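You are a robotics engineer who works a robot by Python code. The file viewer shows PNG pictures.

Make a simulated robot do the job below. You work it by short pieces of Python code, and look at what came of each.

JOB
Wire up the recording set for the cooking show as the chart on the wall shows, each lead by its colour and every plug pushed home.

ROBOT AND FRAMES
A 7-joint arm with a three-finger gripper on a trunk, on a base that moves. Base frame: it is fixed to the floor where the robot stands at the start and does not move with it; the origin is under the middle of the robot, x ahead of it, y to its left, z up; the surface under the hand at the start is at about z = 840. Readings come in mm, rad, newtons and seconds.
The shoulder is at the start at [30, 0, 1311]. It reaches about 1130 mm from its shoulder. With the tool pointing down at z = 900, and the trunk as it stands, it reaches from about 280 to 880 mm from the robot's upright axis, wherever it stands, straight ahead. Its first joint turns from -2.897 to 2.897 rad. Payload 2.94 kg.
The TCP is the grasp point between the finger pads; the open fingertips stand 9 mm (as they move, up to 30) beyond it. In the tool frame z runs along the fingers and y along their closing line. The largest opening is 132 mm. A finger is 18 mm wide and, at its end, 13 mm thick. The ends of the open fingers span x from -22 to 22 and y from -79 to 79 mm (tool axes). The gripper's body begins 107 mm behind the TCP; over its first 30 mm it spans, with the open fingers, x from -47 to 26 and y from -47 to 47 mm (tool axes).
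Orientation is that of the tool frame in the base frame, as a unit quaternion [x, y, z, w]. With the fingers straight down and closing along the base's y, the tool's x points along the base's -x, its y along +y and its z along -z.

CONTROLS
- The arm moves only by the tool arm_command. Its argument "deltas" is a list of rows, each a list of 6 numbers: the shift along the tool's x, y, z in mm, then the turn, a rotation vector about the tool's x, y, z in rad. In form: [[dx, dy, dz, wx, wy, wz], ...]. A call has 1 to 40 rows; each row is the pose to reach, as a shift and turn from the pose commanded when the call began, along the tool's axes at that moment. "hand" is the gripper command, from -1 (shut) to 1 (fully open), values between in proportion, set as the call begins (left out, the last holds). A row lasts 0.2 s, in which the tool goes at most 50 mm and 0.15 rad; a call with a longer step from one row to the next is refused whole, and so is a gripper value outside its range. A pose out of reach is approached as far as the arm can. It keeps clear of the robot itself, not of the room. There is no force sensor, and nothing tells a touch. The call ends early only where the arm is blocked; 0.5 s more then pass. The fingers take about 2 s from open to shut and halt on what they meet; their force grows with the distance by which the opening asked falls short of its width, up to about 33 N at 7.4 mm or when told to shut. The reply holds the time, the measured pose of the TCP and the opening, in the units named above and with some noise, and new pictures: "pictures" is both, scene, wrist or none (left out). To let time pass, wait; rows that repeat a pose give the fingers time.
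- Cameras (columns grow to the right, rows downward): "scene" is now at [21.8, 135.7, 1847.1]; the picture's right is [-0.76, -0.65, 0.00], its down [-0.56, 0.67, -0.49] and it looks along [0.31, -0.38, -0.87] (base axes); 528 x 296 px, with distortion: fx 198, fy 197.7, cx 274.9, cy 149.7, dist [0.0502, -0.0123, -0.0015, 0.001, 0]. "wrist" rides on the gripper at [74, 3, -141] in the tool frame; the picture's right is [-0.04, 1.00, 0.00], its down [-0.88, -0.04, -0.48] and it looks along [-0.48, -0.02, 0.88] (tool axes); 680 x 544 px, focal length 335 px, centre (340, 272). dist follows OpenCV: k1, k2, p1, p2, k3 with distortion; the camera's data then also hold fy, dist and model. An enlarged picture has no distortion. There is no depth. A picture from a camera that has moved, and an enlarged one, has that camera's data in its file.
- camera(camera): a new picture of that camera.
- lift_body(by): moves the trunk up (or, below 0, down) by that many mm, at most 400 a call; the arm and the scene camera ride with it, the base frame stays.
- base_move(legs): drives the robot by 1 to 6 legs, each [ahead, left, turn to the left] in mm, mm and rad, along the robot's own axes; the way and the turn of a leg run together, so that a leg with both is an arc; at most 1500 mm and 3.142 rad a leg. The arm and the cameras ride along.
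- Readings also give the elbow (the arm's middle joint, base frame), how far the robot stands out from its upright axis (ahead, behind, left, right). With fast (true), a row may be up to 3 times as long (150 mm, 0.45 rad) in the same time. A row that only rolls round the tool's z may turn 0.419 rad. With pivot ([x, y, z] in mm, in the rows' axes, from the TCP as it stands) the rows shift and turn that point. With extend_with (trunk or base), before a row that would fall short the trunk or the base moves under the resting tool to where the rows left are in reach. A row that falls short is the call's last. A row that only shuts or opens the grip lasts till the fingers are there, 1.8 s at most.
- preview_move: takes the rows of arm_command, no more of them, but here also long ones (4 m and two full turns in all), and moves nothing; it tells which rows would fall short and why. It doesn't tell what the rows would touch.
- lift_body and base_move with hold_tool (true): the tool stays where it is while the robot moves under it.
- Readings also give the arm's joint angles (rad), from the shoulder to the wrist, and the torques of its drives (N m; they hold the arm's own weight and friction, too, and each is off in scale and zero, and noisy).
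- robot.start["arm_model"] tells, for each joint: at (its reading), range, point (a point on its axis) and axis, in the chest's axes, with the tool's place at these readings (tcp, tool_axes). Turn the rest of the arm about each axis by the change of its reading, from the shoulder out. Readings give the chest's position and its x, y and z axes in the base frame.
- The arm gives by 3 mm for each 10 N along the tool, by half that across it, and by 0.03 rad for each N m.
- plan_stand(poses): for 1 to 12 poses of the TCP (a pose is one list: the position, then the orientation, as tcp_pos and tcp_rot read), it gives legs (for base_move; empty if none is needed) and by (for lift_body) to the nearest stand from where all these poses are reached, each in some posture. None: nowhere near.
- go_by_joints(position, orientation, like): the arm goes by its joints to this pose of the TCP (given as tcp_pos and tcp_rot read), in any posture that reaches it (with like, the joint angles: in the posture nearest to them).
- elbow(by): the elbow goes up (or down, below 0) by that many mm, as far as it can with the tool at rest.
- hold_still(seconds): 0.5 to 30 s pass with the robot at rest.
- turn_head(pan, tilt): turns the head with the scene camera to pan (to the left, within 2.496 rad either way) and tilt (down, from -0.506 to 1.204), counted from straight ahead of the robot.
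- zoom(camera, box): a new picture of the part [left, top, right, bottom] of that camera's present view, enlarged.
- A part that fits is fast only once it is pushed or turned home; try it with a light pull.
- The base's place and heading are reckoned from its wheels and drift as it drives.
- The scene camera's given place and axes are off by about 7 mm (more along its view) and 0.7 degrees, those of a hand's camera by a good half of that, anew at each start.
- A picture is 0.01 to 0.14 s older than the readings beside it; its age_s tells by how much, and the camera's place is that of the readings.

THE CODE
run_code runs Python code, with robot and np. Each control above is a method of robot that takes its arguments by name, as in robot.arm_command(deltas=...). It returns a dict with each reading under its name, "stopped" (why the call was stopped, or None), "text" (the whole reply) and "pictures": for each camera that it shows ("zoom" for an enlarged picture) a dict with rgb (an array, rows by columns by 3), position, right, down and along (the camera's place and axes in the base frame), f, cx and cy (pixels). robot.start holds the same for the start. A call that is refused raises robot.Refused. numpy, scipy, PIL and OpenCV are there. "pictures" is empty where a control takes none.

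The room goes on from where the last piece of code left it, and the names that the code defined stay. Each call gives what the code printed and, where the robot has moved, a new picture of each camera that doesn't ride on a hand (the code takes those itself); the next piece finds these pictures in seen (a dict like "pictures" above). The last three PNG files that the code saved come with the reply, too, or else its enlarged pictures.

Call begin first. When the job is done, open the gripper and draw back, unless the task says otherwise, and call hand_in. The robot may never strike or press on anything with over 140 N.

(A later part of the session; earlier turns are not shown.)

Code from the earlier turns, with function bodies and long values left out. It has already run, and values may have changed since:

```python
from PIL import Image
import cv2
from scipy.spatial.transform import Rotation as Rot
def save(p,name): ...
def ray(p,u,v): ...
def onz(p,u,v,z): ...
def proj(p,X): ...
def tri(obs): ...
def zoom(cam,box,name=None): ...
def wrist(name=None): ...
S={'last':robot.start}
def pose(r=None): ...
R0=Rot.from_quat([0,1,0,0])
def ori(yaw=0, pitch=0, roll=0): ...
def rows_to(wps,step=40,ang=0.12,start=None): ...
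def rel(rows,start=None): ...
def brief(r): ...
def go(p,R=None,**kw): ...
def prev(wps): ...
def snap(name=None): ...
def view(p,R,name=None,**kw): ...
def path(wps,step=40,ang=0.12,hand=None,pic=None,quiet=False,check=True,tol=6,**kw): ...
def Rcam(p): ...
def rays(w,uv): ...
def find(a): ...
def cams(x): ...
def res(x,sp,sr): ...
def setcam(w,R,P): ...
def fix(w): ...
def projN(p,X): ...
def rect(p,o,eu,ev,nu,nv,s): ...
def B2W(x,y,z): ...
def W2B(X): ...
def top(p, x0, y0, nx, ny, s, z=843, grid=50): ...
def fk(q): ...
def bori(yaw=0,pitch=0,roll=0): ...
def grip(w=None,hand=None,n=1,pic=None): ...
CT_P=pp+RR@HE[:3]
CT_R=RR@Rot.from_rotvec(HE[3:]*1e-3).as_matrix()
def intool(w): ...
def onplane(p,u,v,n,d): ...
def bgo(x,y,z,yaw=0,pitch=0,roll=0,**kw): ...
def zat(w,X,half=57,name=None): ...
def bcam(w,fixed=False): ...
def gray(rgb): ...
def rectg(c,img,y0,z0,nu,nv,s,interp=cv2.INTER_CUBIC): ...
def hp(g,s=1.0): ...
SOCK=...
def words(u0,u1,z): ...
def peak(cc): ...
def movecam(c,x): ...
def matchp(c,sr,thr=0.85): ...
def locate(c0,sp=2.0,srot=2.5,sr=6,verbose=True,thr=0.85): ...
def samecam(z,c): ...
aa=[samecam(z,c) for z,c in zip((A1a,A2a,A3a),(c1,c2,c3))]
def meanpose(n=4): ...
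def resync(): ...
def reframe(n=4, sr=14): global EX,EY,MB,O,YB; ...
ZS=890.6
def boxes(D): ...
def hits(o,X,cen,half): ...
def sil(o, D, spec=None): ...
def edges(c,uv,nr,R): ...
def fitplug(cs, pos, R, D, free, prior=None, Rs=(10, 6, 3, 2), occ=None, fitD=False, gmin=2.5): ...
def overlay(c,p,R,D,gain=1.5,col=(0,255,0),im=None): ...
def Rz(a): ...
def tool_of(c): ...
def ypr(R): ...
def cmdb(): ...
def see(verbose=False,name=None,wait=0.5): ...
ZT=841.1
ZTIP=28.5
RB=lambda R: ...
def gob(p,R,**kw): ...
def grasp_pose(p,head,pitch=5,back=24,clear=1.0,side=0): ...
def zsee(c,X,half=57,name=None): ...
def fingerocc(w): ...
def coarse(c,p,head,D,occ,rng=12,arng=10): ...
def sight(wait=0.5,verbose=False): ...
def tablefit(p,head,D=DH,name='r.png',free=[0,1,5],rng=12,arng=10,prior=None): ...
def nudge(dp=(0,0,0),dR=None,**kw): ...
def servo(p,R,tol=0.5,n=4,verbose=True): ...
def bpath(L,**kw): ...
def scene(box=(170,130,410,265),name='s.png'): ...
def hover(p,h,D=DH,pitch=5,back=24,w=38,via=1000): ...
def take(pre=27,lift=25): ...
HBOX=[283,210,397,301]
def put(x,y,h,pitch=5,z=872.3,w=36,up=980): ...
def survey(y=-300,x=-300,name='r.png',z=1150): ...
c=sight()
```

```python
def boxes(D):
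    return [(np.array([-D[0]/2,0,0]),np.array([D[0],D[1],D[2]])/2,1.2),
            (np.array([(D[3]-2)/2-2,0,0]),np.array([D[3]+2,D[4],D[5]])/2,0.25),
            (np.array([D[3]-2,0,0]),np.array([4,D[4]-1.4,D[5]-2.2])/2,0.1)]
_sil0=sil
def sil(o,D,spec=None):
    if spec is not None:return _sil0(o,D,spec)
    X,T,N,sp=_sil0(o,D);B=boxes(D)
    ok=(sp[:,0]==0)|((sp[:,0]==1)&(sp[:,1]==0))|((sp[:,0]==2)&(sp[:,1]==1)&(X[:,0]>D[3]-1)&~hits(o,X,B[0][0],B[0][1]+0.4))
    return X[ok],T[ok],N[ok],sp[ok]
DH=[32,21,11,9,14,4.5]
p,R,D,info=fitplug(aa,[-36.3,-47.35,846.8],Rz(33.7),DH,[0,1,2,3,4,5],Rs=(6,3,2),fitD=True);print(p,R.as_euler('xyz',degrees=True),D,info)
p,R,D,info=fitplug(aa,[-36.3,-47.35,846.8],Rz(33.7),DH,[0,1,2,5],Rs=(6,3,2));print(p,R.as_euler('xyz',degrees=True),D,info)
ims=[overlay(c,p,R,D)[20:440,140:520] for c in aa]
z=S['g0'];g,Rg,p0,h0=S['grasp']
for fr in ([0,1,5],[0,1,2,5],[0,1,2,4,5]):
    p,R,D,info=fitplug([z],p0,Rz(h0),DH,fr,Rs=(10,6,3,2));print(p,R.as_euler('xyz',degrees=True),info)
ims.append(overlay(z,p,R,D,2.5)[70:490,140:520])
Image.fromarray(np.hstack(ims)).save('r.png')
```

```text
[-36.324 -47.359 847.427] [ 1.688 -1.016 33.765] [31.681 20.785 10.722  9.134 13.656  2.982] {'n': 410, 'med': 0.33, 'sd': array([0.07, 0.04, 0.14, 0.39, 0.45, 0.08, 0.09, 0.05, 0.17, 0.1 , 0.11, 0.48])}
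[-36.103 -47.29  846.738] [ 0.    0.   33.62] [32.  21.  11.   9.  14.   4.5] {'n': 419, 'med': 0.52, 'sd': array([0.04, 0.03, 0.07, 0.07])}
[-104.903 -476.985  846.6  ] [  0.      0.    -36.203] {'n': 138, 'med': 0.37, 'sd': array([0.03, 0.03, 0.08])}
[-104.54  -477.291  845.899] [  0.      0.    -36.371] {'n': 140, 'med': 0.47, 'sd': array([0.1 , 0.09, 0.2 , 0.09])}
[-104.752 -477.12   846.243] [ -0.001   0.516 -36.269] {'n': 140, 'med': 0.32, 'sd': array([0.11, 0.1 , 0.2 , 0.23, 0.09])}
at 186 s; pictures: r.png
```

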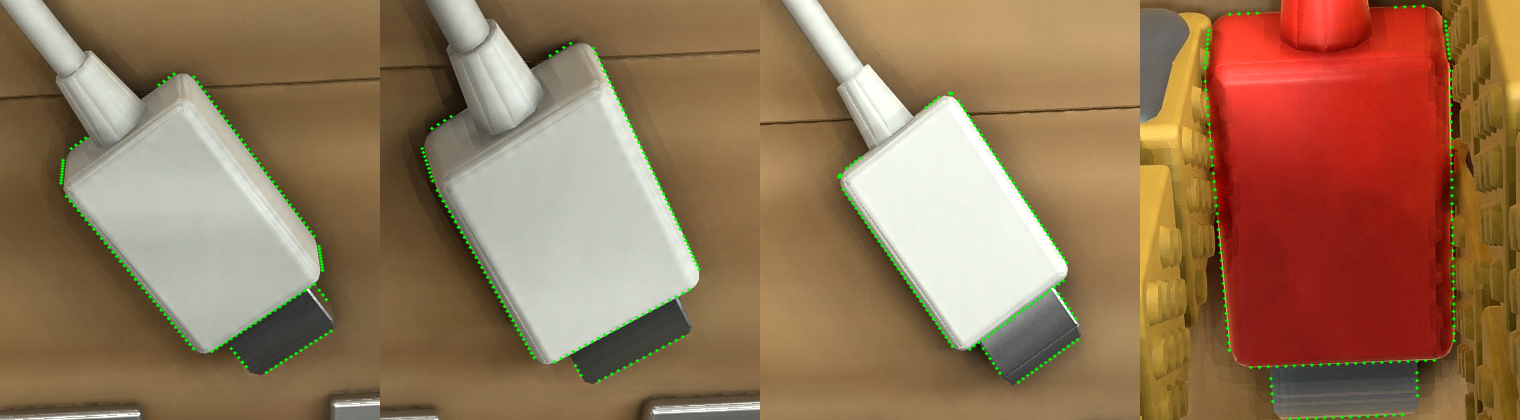

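```python
p,h=hover([-36.1,-47.3],33.6)
```

```text
t 191.1 tcp [702.7 -65.2 919.2] yaw/pitch/roll [37.59  5.04 -0.14] w 37.9 err [-2.28  -1.394  1.791] stop None
plug [-36.035 -47.218 846.6  ] [ 0.     0.    33.601] {'n': 140, 'med': 0.23, 'sd': array([0.04, 0.04, 0.11])} sight
 servo 0 err [ 1.05  0.29 -0.98] [ 0.07  0.15 -0.21] True
 servo 1 err [-0.04 -0.49 -0.19] [ 0.07  0.15 -0.2 ] True
plug [-35.994 -47.17  846.6  ] [ 0.     0.    33.632] {'n': 140, 'med': 0.29, 'sd': array([0.03, 0.03, 0.09])} sight
at 195 s; pictures: scene, r.png, w.png
```

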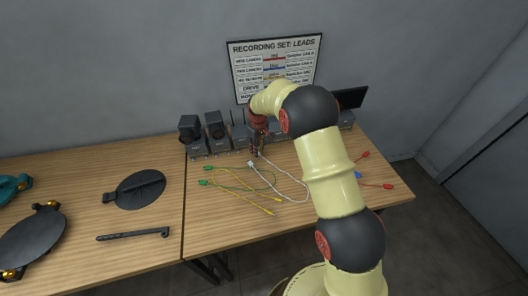

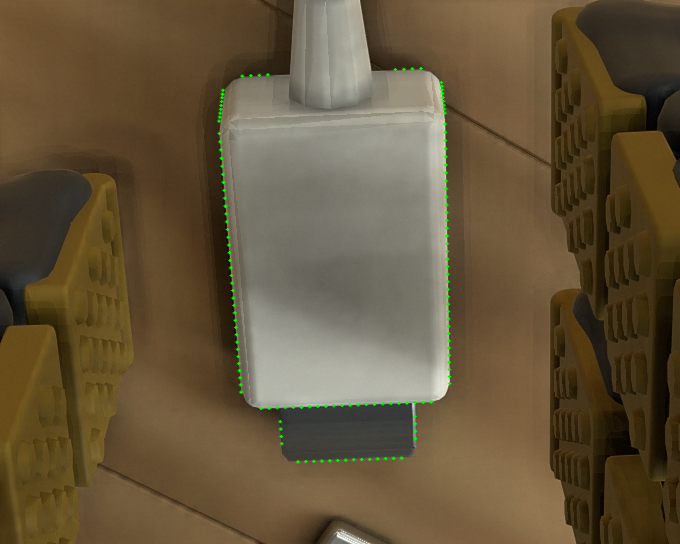

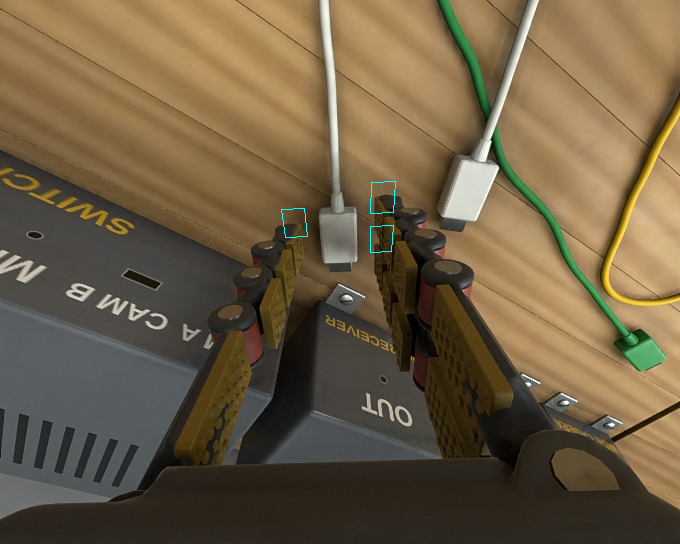

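```python
take(lift=25)
def hand0(D=DH):
    # plug pose in the tool frame, from the picture taken while it still lay on the bench
    z=S['g0'];g,Rg,p0,h0=S['grasp']
    p,R,_,info=fitplug([z],p0,Rz(h0),D,[0,1,5],Rs=(14,8,4,2));pt,Rt=tool_of(z)
    S['inh']=(Rt.inv().apply(p-pt),Rt.inv()*R);S['D']=D;print('in hand',S['inh'][0],(R0*S['inh'][1]).as_euler('xyz',degrees=True),info)
def handfit(z=None,name='r.png',upd=False,prior=[0.25,1,0.12,0.5,0.5,1],Rs=(8,4,2)):
    c=S['cam'];z=z or samecam(zoom('wrist',HBOX),c);S['z']=z;pt,Rt=tool_of(z);D=S['D']
    zt=dict(z);zt['position']=R0.apply(CT_P);zt['right'],zt['down'],zt['along']=(R0.as_matrix()@CT_R).T
    p0=R0.apply(S['inh'][0]);R0p=R0*S['inh'][1]
    p,R,_,info=fitplug([zt],p0,R0p,D,[0,1,2,3,4,5],prior=np.array(prior),Rs=Rs)
    print(' hand shift',(p-p0).round(2),np.degrees((R0p.inv()*R).as_rotvec()).round(2),info['n'],info['med'])
    inh=(R0.inv().apply(p),R0.inv()*R)
    if upd:S['inh']=inh
    if name:Image.fromarray(overlay(zt,p,R,D,1.8)).save(name)
    return inh
hand0();handfit(S['g0'],None);handfit(S['g1'])
bpath([(-90,-90,960,25,5),(-130,-220,1030,-20,5),(-130,-380,1030,-40,5),(-115,-480,990,-35,5),(-95,-555,945,-10,5)],step=22)
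scene((230,130,440,248))
```

```text
before closing [0.215 0.052 0.354] [33.78  4.84 -0.17]
closed [0.197 0.18  0.355] [33.78  4.74 -0.16] 21.3
lifted 21.3
in hand [-24.03    0.373  28.245] [0.16  4.741 0.015] {'n': 140, 'med': 0.51, 'sd': array([0.03, 0.03, 0.09])}
 hand shift [-0.02 -0.01 -0.06] [-0.12  0.54 -0.01] 140 0.37
 hand shift [ 0.02  0.03 -0.04] [ 0.02 -0.05  0.04] 140 0.46
t 209.5 tcp [ 700.8 -562.   945.2] yaw/pitch/roll [-6.2   5.17 -0.06] w 21.3 err [-0.527 -3.789  0.2  ] stop None
at 210 s; pictures: scene, z2.png, r.png, s.png
```

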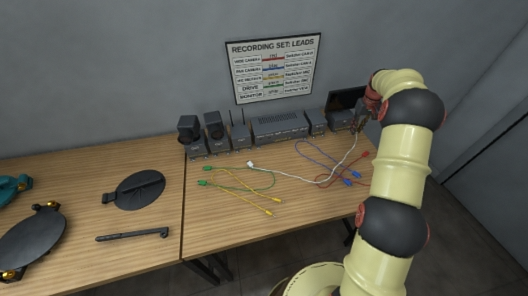

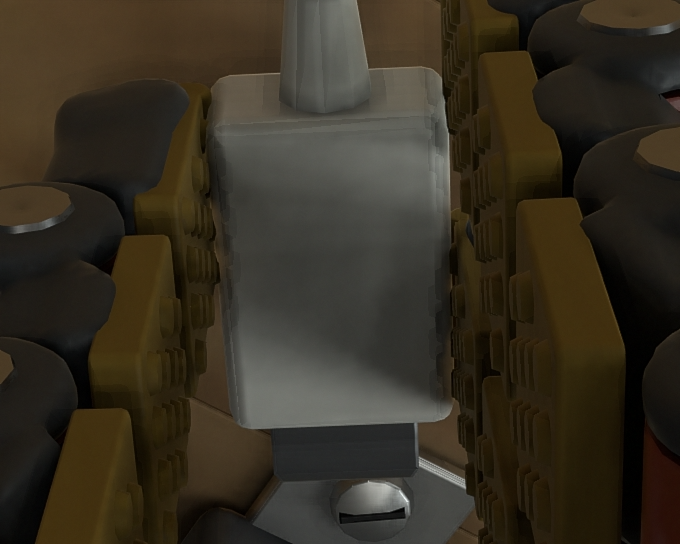

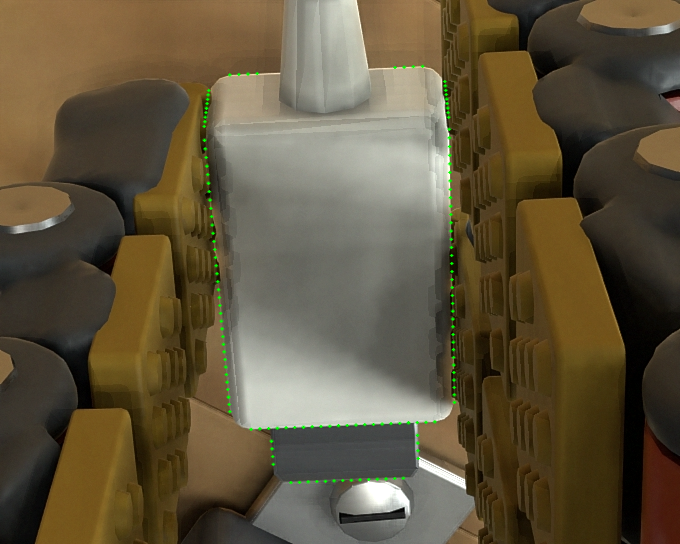

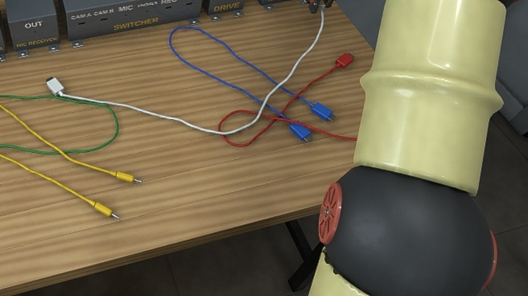

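```python
def tool_for(pp,Rp=Rot.identity()):
    Rt=Rp*S['inh'][1].inv();return np.array(pp)-Rt.apply(S['inh'][0]),Rt
def plug_now(c=None):
    pt,Rt=tool_of(c or S['cam']);return pt+Rt.apply(S['inh'][0]),Rt*S['inh'][1]
def findsock(c,key,name=None):
    y0=SOCK[key];z=zsee(c,[0,y0,ZS-3]);s=20.
    g,_=rectg(z,gray(z['rgb']),y0+14,ZS+8,561,321,s)
    U,V=np.meshgrid(np.arange(-210,211)/s,np.arange(-90,91)/s)
    if key in('RX','MIC'):d=np.hypot(U,V)-2.05
    else:d=np.maximum(np.abs(U)-(6.6 if key in('REC','DRIVE') else 7.6),np.abs(V)-2.8)
    t=cv2.GaussianBlur(np.where(d<0,0.3,np.where(d<0.65,1.7,1.0)).astype(np.float32),(0,0),2)
    if key in('RX','MIC'):t=t[:,120:-120]
    pk=peak(cv2.matchTemplate(g,t,cv2.TM_CCOEFF_NORMED))
    X=np.array([0,y0+14-(pk[1]+t.shape[1]//2)/s,ZS+8-(pk[2]+90)/s]);print(' socket',key,(X-[0,y0,ZS]).round(2),'ncc',round(pk[0],2))
    if name:Image.fromarray(np.clip(g*2.5,0,255).astype(np.uint8)).save(name)
    return X,z
def aim(key,gap=12):
    D=S['D'];pt,Rt=tool_for([-D[3]-gap,SOCK[key],ZS])
    gob(pt+[-20,0,10],Rt,step=20,quiet=True);gob(pt,Rt,step=10);servo(pt,Rt,tol=0.4,n=3)
    c=sight(0,True);save(c,'w.png');handfit(name=None)
    X,z=findsock(c,key);S['sock']=X;p,R=plug_now()
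    print('tip - socket',p+R.apply([D[3],0,0])-X,'plug rpy',R.as_euler('xyz',degrees=True));Image.fromarray(overlay(z,p,R,D,2.0)).save('z1.png')
aim('MON')
```

```text
t 212.3 tcp [ 747.6 -555.2  916.5] yaw/pitch/roll [3.56 4.82 0.08] w 21.3 err [-1.337 -0.199 -0.264] stop None
 servo 0 err [ 1.15 -0.67  0.37] [-0.28  0.15  0.11] True
 servo 1 err [ 0.65 -0.02 -1.31] [ 0.12  0.02 -0.42] True
 servo 2 err [ 0.11 -0.11 -0.18] [ 0.03 -0.06  0.08] True
locate n 8 d [-1.48  1.26  0.76 -0.53 -1.19  0.74] sd [0.27 0.32 0.28 1.12 1.49 1.16] rms 0.062
 hand shift [-0.01 -0.01 -0.04] [ 0.01 -0.08 -0.03] 137 0.34
 socket MON [ 0.    0.26 -0.07] ncc 0.96
tip - socket [-12.149  -0.213   0.223] plug rpy [-0.032  0.063 -0.083]
at 216 s; pictures: scene, w.png, z1.png
```

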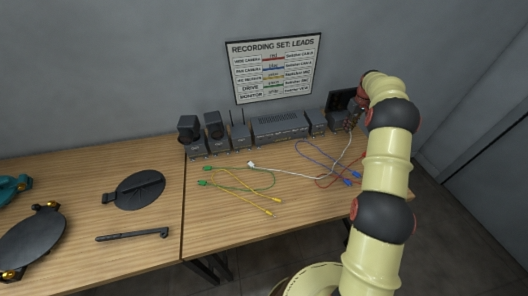

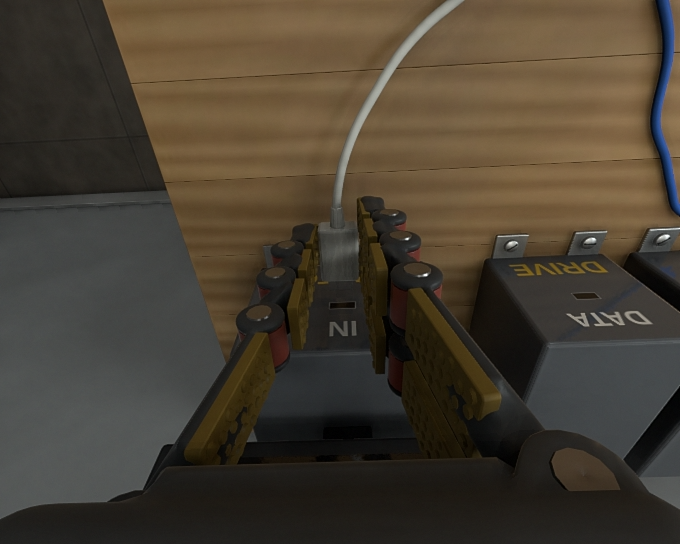

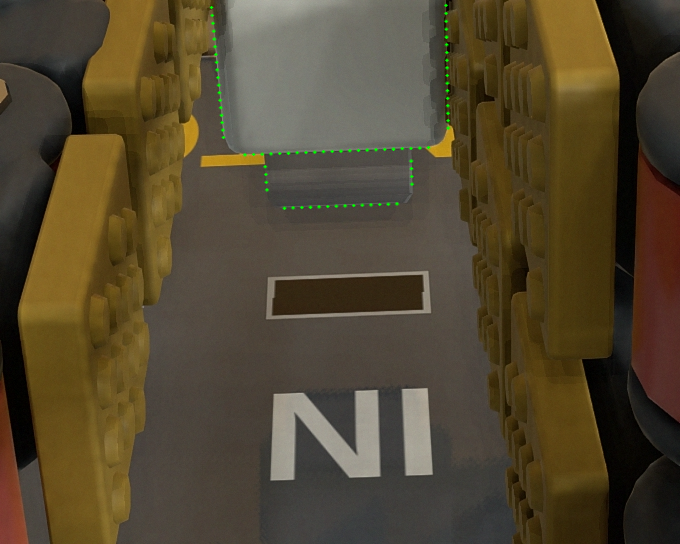

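```python
def tiperr(show=True,tag=''):
    c=sight();p,R=plug_now();e=p+R.apply([S['D'][3],0,0])-S['sock']
    if show:print(tag,'tip',e.round(2),'rpy',R.as_euler('xyz',degrees=True).round(2),'cmd',cmdb()[0].round(2),'w',S['last']['width'],'fix',S['fixed'],'tq',S['last']['joint torques'])
    return e
def closein(gap=2.0,tol=0.45):
    e=tiperr();nudge(np.array([-gap,0,0])-e,step=4)
    for i in range(4):
        e=tiperr()
        if np.abs(e[1:]).max()<tol:break
        nudge(np.array([0,-e[1],-e[2]])*0.7)
    return e
def shot(name,gain=2.0):
    c=S['cam'];z=zsee(c,S['sock']+[-5,0,0]);p,R=plug_now();Image.fromarray(np.clip(z['rgb']*gain,0,255).astype(np.uint8)).save(name);return z
e=closein();shot('z1.png')
for i in range(2):
    nudge([2.5,0,0]);e=tiperr()
shot('z2.png');handfit(name=None)
```

```text
tip [-12.11  -0.23   0.13] rpy [-0.03  0.07 -0.08] cmd [ -45.67 -555.68  916.22] w 21.3 fix True tq [0.0, -39.19, -25.9, -13.73, 0.2, 0.01, 0.03]
 tip [-2.46 -0.1   0.21] rpy [-0.06  0.1  -0.17] cmd [ -35.56 -555.45  916.09] w 21.3 fix True tq [0.39, -39.1, -26.25, -13.82, 0.15, -0.02, 0.04]
 tip [ 0.42 -0.68 -0.36] rpy [-0.06  0.21 -0.13] cmd [ -33.06 -555.45  916.09] w 20.9 fix True tq [-0.75, -41.42, -27.46, -14.07, 0.37, -0.02, -0.02]
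 tip [ 1.94 -0.01 -0.35] rpy [-0.03  0.37 -0.15] cmd [ -30.56 -555.45  916.09] w 20.9 fix True tq [-1.69, -40.97, -27.78, -15.49, 0.63, -0.79, -0.01]
 hand shift [-0.07 -0.04 -0.07] [ 0.02  0.18 -0.12] 140 0.33
at 220 s; pictures: scene, z1.png, z2.png
```

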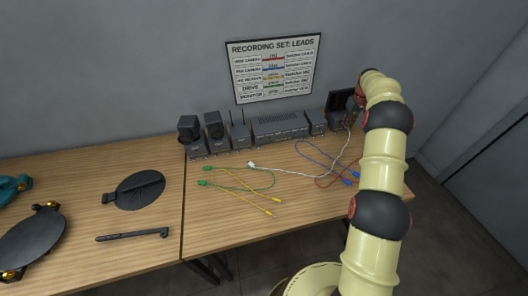

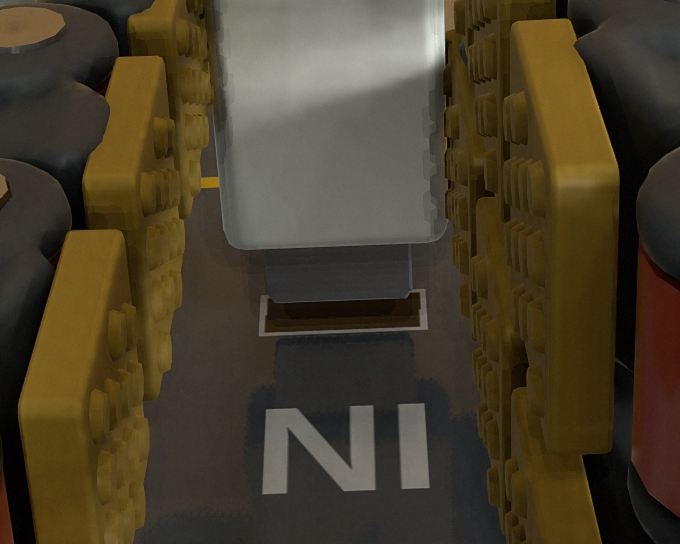

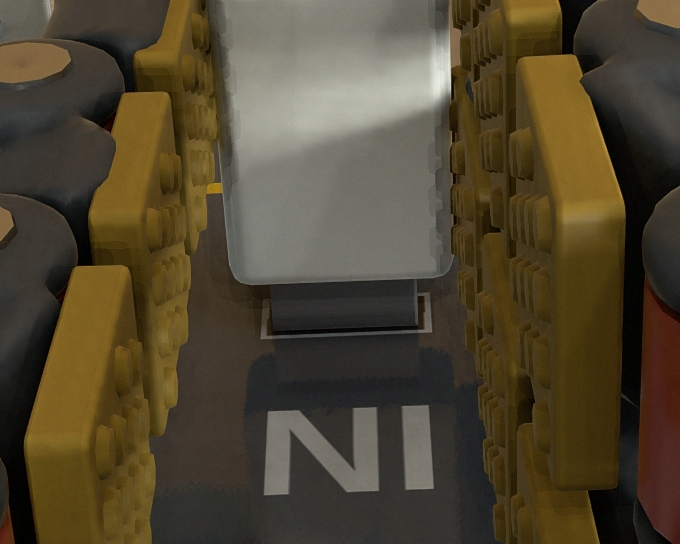

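```python
for i in range(7):
    nudge([1.5,0,0]);e=tiperr();tq=S['last']['joint torques'][5]
    if abs(tq)>4.0 or e[0]>9.0:break
shot('z2.png');handfit(name='r.png')
```

```text
tip [ 2.79 -0.05 -0.42] rpy [ 0.04  0.46 -0.11] cmd [ -29.06 -555.45  916.09] w 20.9 fix True tq [-1.77, -40.85, -28.63, -15.83, 0.77, -1.34, 0.02]
 tip [ 3.07 -0.09 -0.34] rpy [ 0.03  0.58 -0.1 ] cmd [ -27.56 -555.45  916.09] w 20.9 fix True tq [-2.41, -40.67, -28.65, -16.37, 0.97, -1.78, -0.04]
 tip [ 4.04 -0.14 -0.38] rpy [-0.03  0.72 -0.2 ] cmd [ -26.06 -555.45  916.09] w 20.9 fix True tq [-3.84, -41.65, -28.74, -16.42, 1.36, -2.09, 0.13]
 tip [ 4.52 -0.1  -0.42] rpy [-0.03  0.81 -0.21] cmd [ -24.56 -555.45  916.09] w 20.9 fix True tq [-4.61, -42.04, -29.6, -17.09, 1.57, -2.46, 0.0]
 tip [ 5.3  -0.12 -0.41] rpy [ 0.02  0.94 -0.18] cmd [ -23.06 -555.45  916.09] w 20.9 fix True tq [-5.06, -40.95, -29.33, -17.7, 1.78, -3.25, 0.07]
 tip [ 8.64 -0.13 -0.52] rpy [ 0.02  0.65 -0.12] cmd [ -21.56 -555.45  916.09] w 20.9 fix True tq [-3.22, -41.3, -27.63, -15.86, 1.18, -2.49, 0.07]
 tip [ 9.41 -0.12 -0.5 ] rpy [-0.01  0.78 -0.19] cmd [ -20.06 -555.45  916.09] w 20.9 fix True tq [-4.53, -42.19, -29.42, -16.64, 1.54, -2.72, 0.03]
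 hand shift [-0.01 -0.12 -0.07] [-0.13 -0.34 -0.34] 121 0.4
at 227 s; pictures: scene, z2.png, r.png
```

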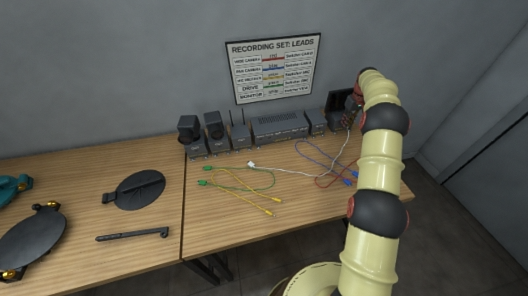

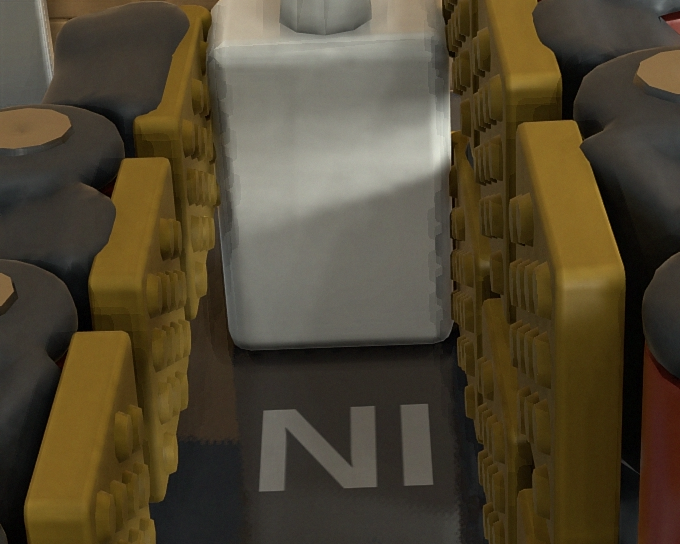

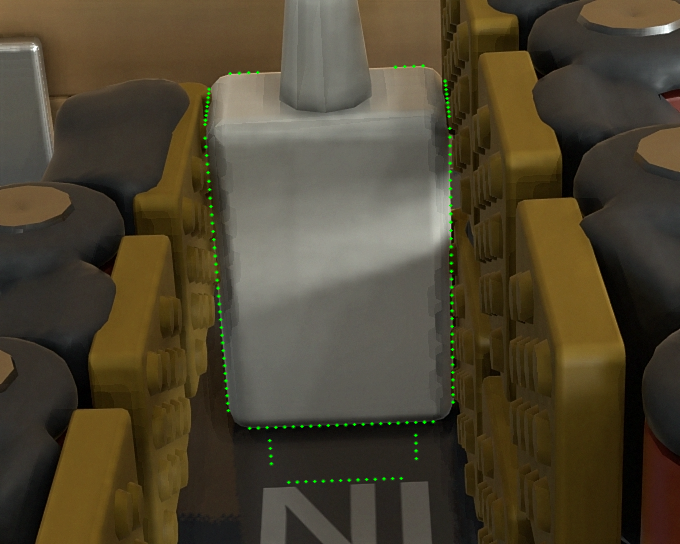

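```python
for i in range(3):
    nudge([1.5,0,0]);e=tiperr();tq=S['last']['joint torques'][5]
    if abs(tq)>4.6:break
handfit(name=None)
def relax(target=0.0,n=6):
    for i in range(n):
        tq=S['last']['joint torques'][5]
        if abs(tq-target)<0.35:break
        nudge([np.clip((tq-target)*1.6,-3,3),0,0]);tiperr(tag='relax')
relax();handfit(name=None);shot('z2.png')
```

```text
t 227.2 tcp [ 771.8 -554.7  917. ] yaw/pitch/roll [ 3.67  3.78 -0.12] w 20.9 err [-5.822 -1.17   0.912] stop None
time_s: 227.2
tcp_pos: [771.8, -554.7, 917.0]
tcp_rot: [-0.032, 0.999, 0.0, 0.033]
width: 20.9
joint angles: [0.459, 0.951, 0.073, 0.85, 0.033, 1.204, -0.532]
joint torques: [-5.41, -43.56, -30.22, -18.06, 1.78, -3.61, 0.0]
elbow: [387.4, -373.7, 1272.7]
joints allow a turn about the tool's z of: [3.491, -2.443]
trunk travel left (down, up): [-126.0, 414.0]
robot x, y, heading: [-0.3, -200.7, -0.001]
stands out: [811.0, 270.0, 270.0, 414.0]
chest position: [5.4, -201.9, 1062.6]
chest axes: [[1.0, 0.0014, -0.0045], [-0.0014, 1.0, 0.0021], [0.0045, -0.002, 1.0]]
head pan, tilt: [-0.202, 0.85]
Traceback (most recent call last):
  File "code26", line 29, in nudge
    p,R=cmdb();kw.setdefault('quiet',True);return gob(p+np.array(dp),R if dR is None else dR*R,**kw)
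                                                  ~~~^^^^^^^^^^^^^^^^^^^^^^^^^^^^^^^^^^^^^^^^^^^^^^^
  File "code25", line 4, in gob
    def gob(p,R,**kw): return go(B2W(*p),RB(R),**kw)
                              ~~^^^^^^^^^^^^^^^^^^^^
  File "code3", line 40, in go
    def go(p,R=None,**kw): return path([(p,R)],**kw)
                                  ~~~~^^^^^^^^^^^^^^
  File "code7", line 19, in path
    brief(r); print(r['text']); S['bad']=S['cmd']; S['cmd']=pose(r); raise RuntimeError('fell short or stopped')
                                                                     ^^^^^^^^^^^^^^^^^^^^^^^^^^^^^^^^^^^^^^^^^^^
RuntimeError: fell short or stopped
at 227 s; pictures: scene
```

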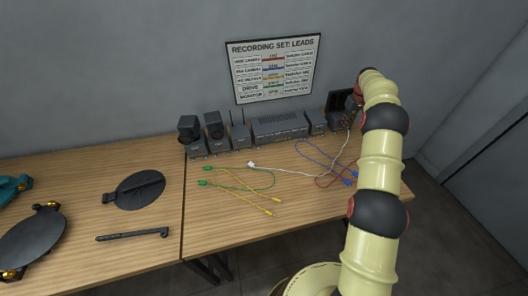

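```python
S['cmd']=S['bad']
def nudge(dp=(0,0,0),dR=None,**kw):
    p,R=cmdb();kw.setdefault('quiet',True);kw.setdefault('tol',14);return gob(p+np.array(dp),R if dR is None else dR*R,**kw)
e=tiperr()
nudge([1.5,0,0]);e=tiperr()
handfit(name=None)
def relax(target=0.0,n=7):
    for i in range(n):
        tq=S['last']['joint torques'][5]
        if abs(tq-target)<0.35:break
        nudge([np.clip((tq-target)*1.6,-3,3),0,0]);tiperr(tag='relax')
relax();handfit(name=None);shot('z2.png')
```

```text
tip [ 9.4  -0.12 -0.46] rpy [ 0.02  1.   -0.14] cmd [ -18.56 -555.45  916.09] w 20.9 fix True tq [-5.57, -41.79, -30.39, -18.1, 1.93, -3.44, 0.1]
 tip [ 9.54 -0.09 -0.61] rpy [ 0.13  1.13 -0.04] cmd [ -17.06 -555.45  916.09] w 20.9 fix True tq [-5.88, -41.94, -30.69, -19.39, 2.13, -4.44, 0.08]
 hand shift [-0.   -0.12 -0.06] [-0.12 -0.43 -0.37] 124 0.43
relax tip [ 9.54 -0.1  -0.57] rpy [ 0.03  0.89 -0.08] cmd [ -20.06 -555.45  916.09] w 20.9 fix True tq [-5.03, -43.0, -29.81, -17.31, 1.9, -3.22, 0.07]
relax tip [ 9.5  -0.1  -0.47] rpy [-0.09  0.43 -0.14] cmd [ -23.06 -555.45  916.09] w 20.9 fix True tq [-2.15, -42.4, -27.36, -15.01, 0.86, -0.81, -0.02]
relax tip [ 9.56 -0.09 -0.52] rpy [ 0.03  0.19 -0.05] cmd [ -24.36 -555.45  916.09] w 20.9 fix True tq [1.83, -43.26, -28.16, -14.46, -0.1, 0.05, -0.01]
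 hand shift [-0.03 -0.12 -0.07] [-0.08 -0.2  -0.35] 118 0.33
at 231 s; pictures: scene, z2.png
```

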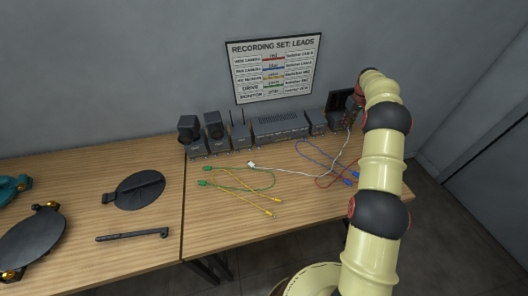

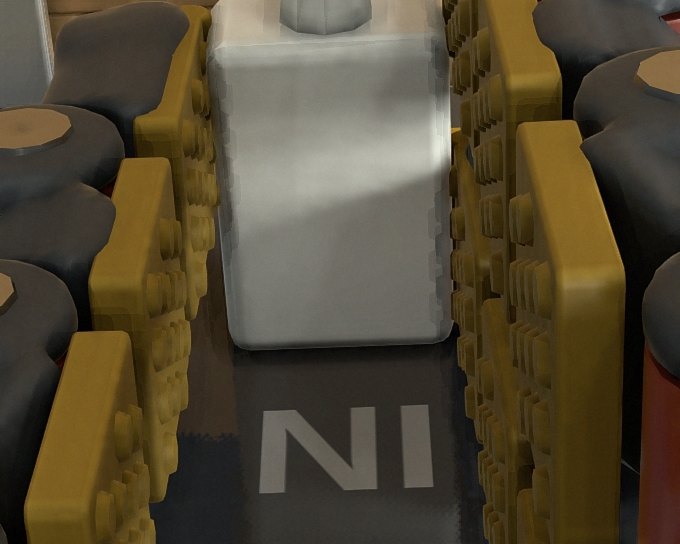

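```python
nudge([-1.5,0,0]);tiperr(tag='pull');nudge([1.5,0,0]);tiperr();nudge([2,0,0]);tiperr();nudge([-2,0,0]);tiperr()
def release(w=29):
    grip(w);robot.hold_still(seconds=0.8);nudge([-2,0,22],step=8);nudge([-10,0,25],step=15)
def check(key,D=None,name='r.png'):
    D=D or S['D'];c=sight();z=zsee(c,[-14,SOCK[key],ZS]);
    p,R,_,info=fitplug([z],[0,SOCK[key],ZS],Rot.identity(),D,[0,1,5],Rs=(14,8,4,2),occ=lambda c,Xw,X,spec:fingerocc(S['last']['width'])(c,Xw,X,spec)|(spec[:,0]>0))
    print(key,'body front at',(p-[0,SOCK[key],ZS]).round(2),R.as_euler('xyz',degrees=True).round(2),info)
    if name:Image.fromarray(np.clip(z['rgb']*1.8,0,255).astype(np.uint8)).save(name)
    return p
release();grip(60);check('MON',name='z1.png')
bgo(10,SOCK['MON'],1010,0,12) if False else None
```

```text
pull tip [ 9.47 -0.11 -0.43] rpy [ 0.02  0.02 -0.07] cmd [ -25.86 -555.45  916.09] w 20.9 fix True tq [2.36, -42.73, -27.44, -13.49, -0.69, 0.74, 0.07]
 tip [ 9.49 -0.09 -0.48] rpy [ 0.09  0.11 -0.04] cmd [ -24.36 -555.45  916.09] w 20.9 fix True tq [2.47, -42.15, -28.26, -14.46, -0.59, 0.26, 0.15]
 tip [ 9.57 -0.09 -0.57] rpy [ 0.1   0.37 -0.03] cmd [ -22.36 -555.45  916.09] w 20.9 fix True tq [-0.32, -41.58, -28.88, -16.18, 0.22, -1.28, 0.11]
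 tip [ 9.5  -0.1  -0.42] rpy [ 0.03  0.21 -0.03] cmd [ -24.36 -555.45  916.09] w 20.9 fix True tq [1.89, -42.63, -27.76, -14.4, -0.28, -0.28, 0.06]
MON body front at [0.06 0.16 0.  ] [ 0.    0.   -0.34] {'n': 118, 'med': 0.18, 'sd': array([0.04, 0.04, 0.1 ])}
at 240 s; pictures: scene, z1.png
```

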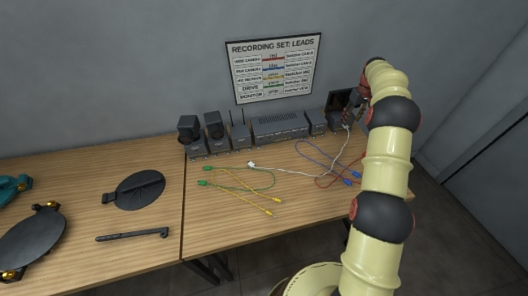

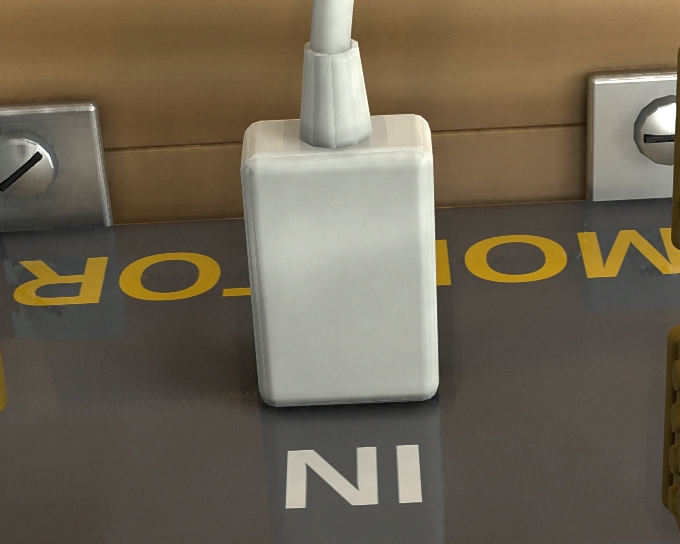

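```python
bpath([(-110,-555,1020,0,5),(-170,-100,1020,0,5)],quiet=True);grip(hand=1);c=sight();save(c,'w.png')
z=zsee(c,[-110,-20,846],80,'z1.png')
```

```text
at 246 s; pictures: scene, w.png, z1.png
```

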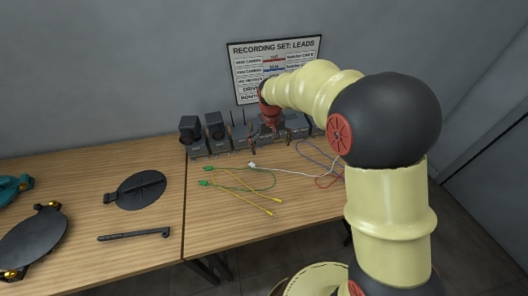

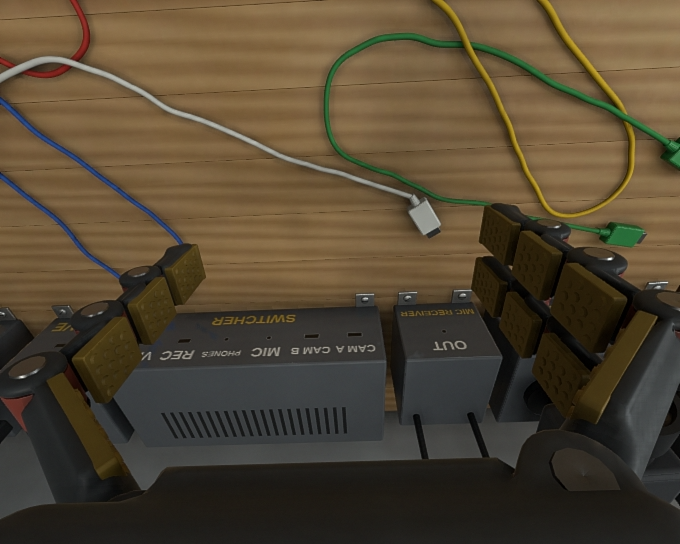

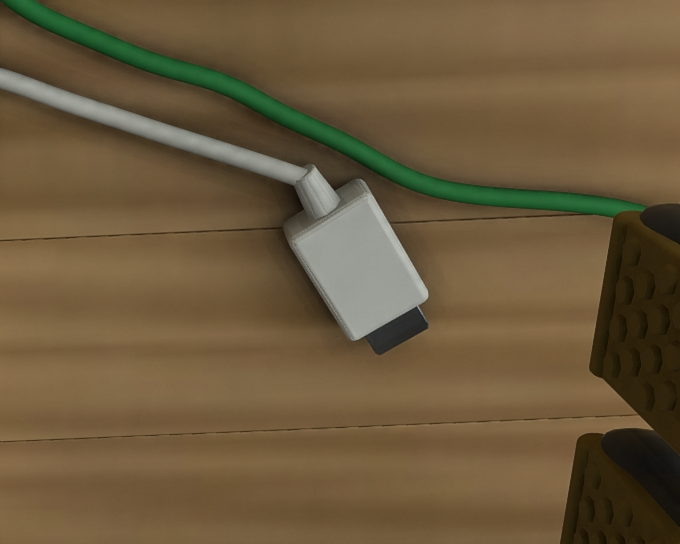

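```python
a=onz(z,392,321,ZT+11);b=onz(z,332,217,ZT+11);h=np.degrees(np.arctan2(*(a-b)[1::-1]));print(a,h)
p,h=hover(a,h,w=32)
```

```text
[-99.913  -8.975 852.1  ] 31.190481705676238
t 250.5 tcp [637.8 -28.5 919.1] yaw/pitch/roll [34.95  4.82  0.04] w 31.9 err [-0.279  0.455  1.691] stop None
plug [-99.689  -9.144 846.6  ] [ 0.     0.    31.941] {'n': 138, 'med': 0.2, 'sd': array([0.04, 0.04, 0.11])} sight
 servo 0 err [-0.33 -0.16 -1.96] [ 0.23  0.1  -0.16] True
 servo 1 err [1.01 0.12 0.06] [-0.22  0.19 -0.18] True
 servo 2 err [ 0.3   0.19 -0.23] [-0.15  0.12  0.35] True
plug [-99.614  -9.087 846.6  ] [ 0.     0.    31.928] {'n': 140, 'med': 0.32, 'sd': array([0.03, 0.03, 0.09])} sight
at 255 s; pictures: scene, r.png, w.png
```

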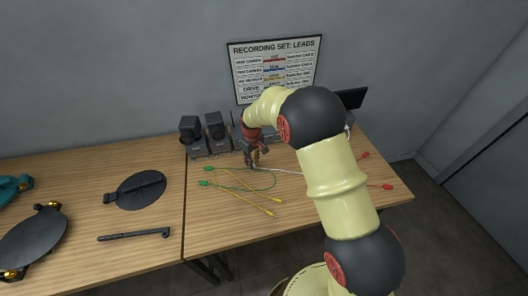

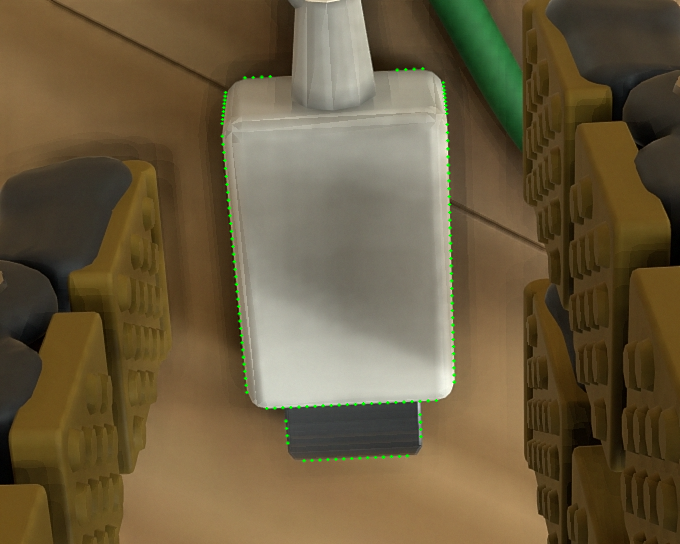

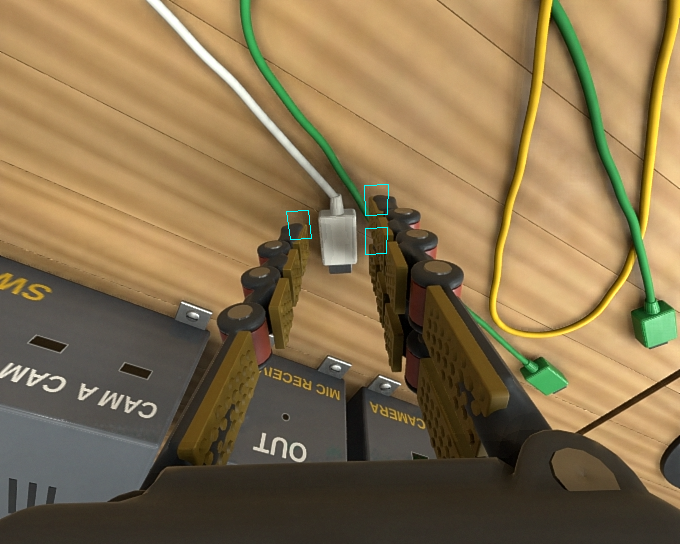

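```python
g,Rg,p,h=S['grasp'];f=Rz(h).apply([1,0,0])
nudge(f*40,step=15);servo(g+f*40+[0,0,18],Rg,n=1,verbose=False);nudge([0,0,-17.5],step=6);print(tool_of(sight())[0]-g-f*40)
nudge(-f*52,step=5);nudge(f*12,step=5);nudge([0,0,17.5],step=8)
def rehover(D=DH,w=32,pitch=5,back=24,rng=6,arng=8):
    g,Rg,p,h=S['grasp'];p,h=tablefit(p,h,D,rng=rng,arng=arng);g,Rg=grasp_pose(p,h,pitch,back)
    c=S['cam'];im=np.clip(c['rgb']*1.4,0,255).astype(np.uint8).copy()
    for x0,x1,s in((-9,9,-1),(-22,-4,1),(4,22,1)):
        Q=np.array([g+Rg.apply([x,s*y,ZTIP]) for x,y in((x0,w/2),(x1,w/2),(x1,w/2+13),(x0,w/2+13))]);Q[:,2]=ZT+3
        cv2.polylines(im,[projN(c,Q).round().astype(np.int32)],True,(0,255,255),1)
    Image.fromarray(im).save('w.png');S['grasp']=(g,Rg,p,h)
rehover()
```

```text
[-0.255  0.053  0.825]
plug [-99.555  -9.11  846.6  ] [ 0.     0.    32.001] {'n': 140, 'med': 0.23, 'sd': array([0.03, 0.03, 0.07])} sight
at 264 s; pictures: scene, r.png, w.png
```

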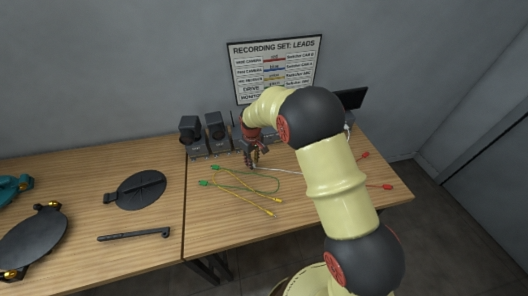

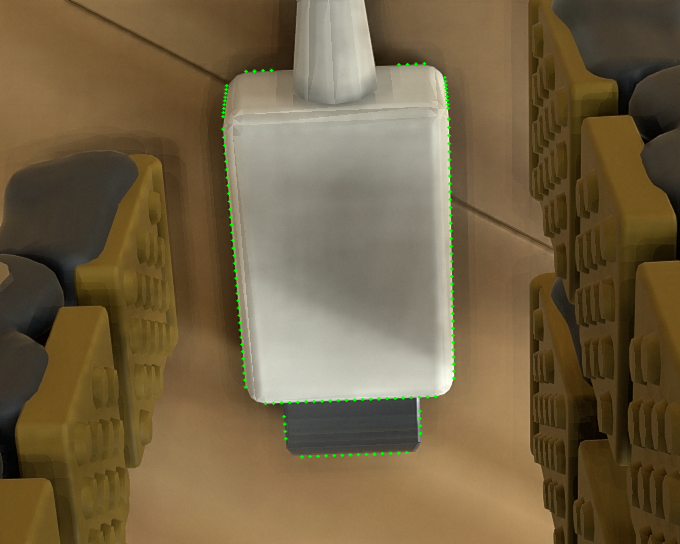

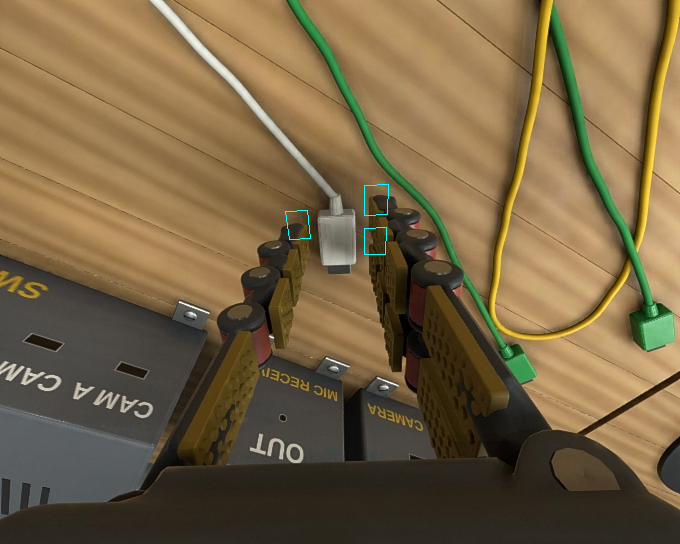

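```python
take(lift=25);hand0();handfit(S['g1'],None)
bpath([(-115,-60,935,35,5),(-100,-200,940,25,5),(-85,-320,935,5,5)],step=20)
aim('VIEW');scene((230,130,440,248))
```

```text
before closing [-0.049  0.602  0.185] [31.7   5.21  0.01]
closed [-0.241  0.776  0.353] [31.69  5.12 -0.  ] 21.2
lifted 21.2
in hand [-23.62    0.028  28.382] [-0.083  5.117 -0.938] {'n': 140, 'med': 0.47, 'sd': array([0.03, 0.03, 0.09])}
 hand shift [-0.04  0.   -0.03] [-0.05  0.41  0.04] 140 0.39
t 277.7 tcp [ 694.7 -323.7  935.7] yaw/pitch/roll [8.74 5.19 0.18] w 21.2 err [-0.825 -0.63   0.7  ] stop None
t 279.5 tcp [ 734.3 -322.5  918.3] yaw/pitch/roll [4.71 5.17 0.13] w 21.2 err [ 0.864 -1.227  1.538] stop None
 servo 0 err [ 1.2  -0.8  -1.36] [-0.16  0.13 -0.03] True
 servo 1 err [0.38 0.39 0.38] [-0.15  0.12 -0.03] True
locate n 23 d [-1.3   0.03  0.26 -0.09 -0.84 -1.18] sd [0.17 0.1  0.13 0.3  1.   0.28] rms 0.046
 hand shift [ 0.    0.12 -0.02] [-0.1   0.03  0.32] 140 0.33
 socket VIEW [ 0.    0.44 -0.05] ncc 0.95
tip - socket [-12.327  -0.739  -0.259] plug rpy [ 0.154 -0.118  0.032]
at 281 s; pictures: scene, w.png, z1.png, s.png
```

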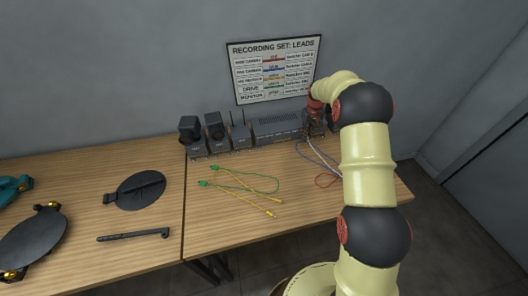

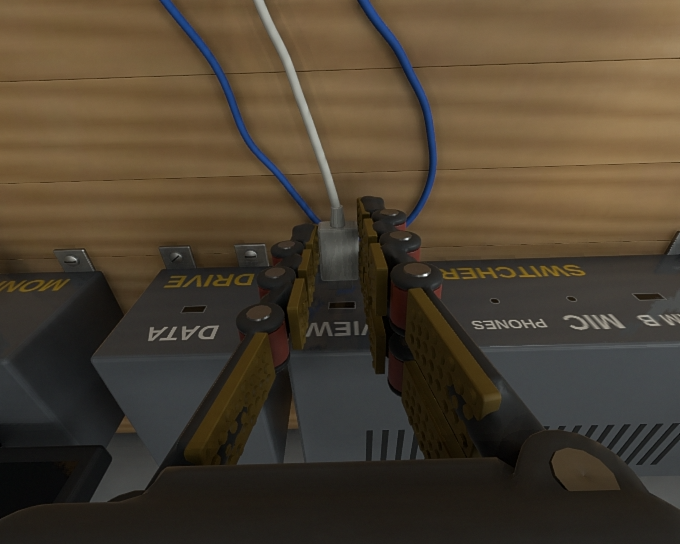

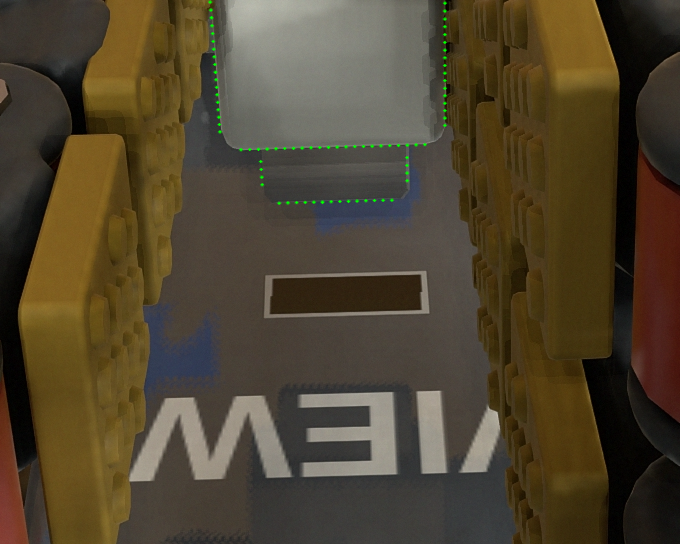

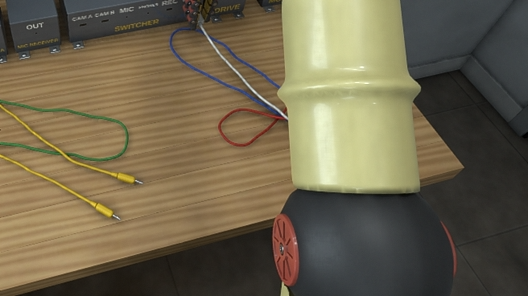

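```python
handfit(name=None,upd=True)
def push(depth=None,tqmax=4.6,step=1.5,n=16):
    L=S['D'][3];last=None;stall=0
    for i in range(n):
        nudge([step,0,0]);e=tiperr();tq=S['last']['joint torques'][5]
        if depth is not None and e[0]>=depth:return e
        if e[0]<1.0 and abs(tq)>1.5:print('BLOCKED at the mouth');return e
        if abs(tq)>tqmax:return e
        if last is not None and e[0]>L-0.6 and e[0]-last<0.2 and abs(tq)>3.6:return e
        last=e[0]
    return e
closein();e=push();handfit(name=None);shot('z2.png')
```

```text
hand shift [-0.    0.12 -0.02] [-0.1   0.04  0.32] 140 0.36
 tip [-12.19  -0.5   -0.14] rpy [ 0.06 -0.07  0.35] cmd [ -45.86 -321.56  915.4 ] w 21.2 fix True tq [-0.54, -33.53, -24.27, -13.12, 0.19, -0.05, 0.1]
 tip [-1.57 -0.21  0.24] rpy [ 0.06 -0.1   0.35] cmd [ -35.66 -321.05  915.54] w 21.2 fix True tq [-0.59, -33.52, -24.89, -13.5, 0.2, -0.03, 0.01]
 tip [-0.42 -0.37  0.38] rpy [ 0.06 -0.1   0.35] cmd [ -34.16 -321.05  915.54] w 21.2 fix True tq [-0.19, -33.75, -24.68, -13.03, 0.13, -0.05, 0.0]
 tip [ 0.79  0.26 -0.24] rpy [0.06 0.05 0.34] cmd [ -32.66 -321.05  915.54] w 21.2 fix True tq [-0.28, -35.57, -26.63, -14.11, 0.26, -0.32, 0.02]
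 tip [ 1.75  0.16 -0.27] rpy [0.09 0.09 0.37] cmd [ -31.16 -321.05  915.54] w 21.2 fix True tq [-0.03, -34.94, -25.96, -14.42, 0.31, -0.92, 0.08]
 tip [ 2.58 -0.01 -0.29] rpy [0.11 0.18 0.39] cmd [ -29.66 -321.05  915.54] w 21.2 fix True tq [-0.64, -35.09, -26.01, -14.84, 0.34, -1.36, 0.01]
 tip [ 3.62  0.09 -0.31] rpy [0.08 0.35 0.32] cmd [ -28.16 -321.05  915.54] w 21.2 fix True tq [-1.89, -34.56, -26.25, -15.52, 0.67, -2.02, 0.02]
 tip [ 4.02  0.11 -0.3 ] rpy [0.08 0.43 0.31] cmd [ -26.66 -321.05  915.54] w 21.2 fix True tq [-1.92, -34.91, -26.73, -15.98, 0.75, -2.42, -0.03]
 tip [ 4.69  0.12 -0.31] rpy [0.12 0.55 0.35] cmd [ -25.16 -321.05  915.54] w 21.2 fix True tq [-2.29, -35.14, -27.48, -17.18, 0.84, -3.03, 0.08]
 tip [ 5.53  0.1  -0.33] rpy [0.15 0.69 0.38] cmd [ -23.66 -321.05  915.54] w 21.2 fix True tq [-2.5, -35.28, -28.38, -18.34, 0.86, -3.93, 0.04]
 tip [ 8.52 -0.09 -0.35] rpy [0.1  0.49 0.34] cmd [ -22.16 -321.05  915.54] w 21.2 fix True tq [-1.83, -35.59, -27.93, -16.39, 0.77, -2.87, 0.06]
 tip [ 9.34 -0.08 -0.36] rpy [0.11 0.54 0.32] cmd [ -20.66 -321.05  915.54] w 21.2 fix True tq [-2.11, -35.34, -27.67, -17.44, 0.77, -3.19, 0.07]
 tip [ 9.37 -0.1  -0.39] rpy [0.17 0.78 0.29] cmd [ -19.16 -321.05  915.54] w 21.2 fix True tq [-2.52, -35.11, -28.78, -18.78, 0.91, -4.28, 0.0]
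 hand shift [ 0.02 -0.04 -0.04] [-0.07 -0.17 -0.09] 118 0.46
at 295 s; pictures: scene, z2.png
```

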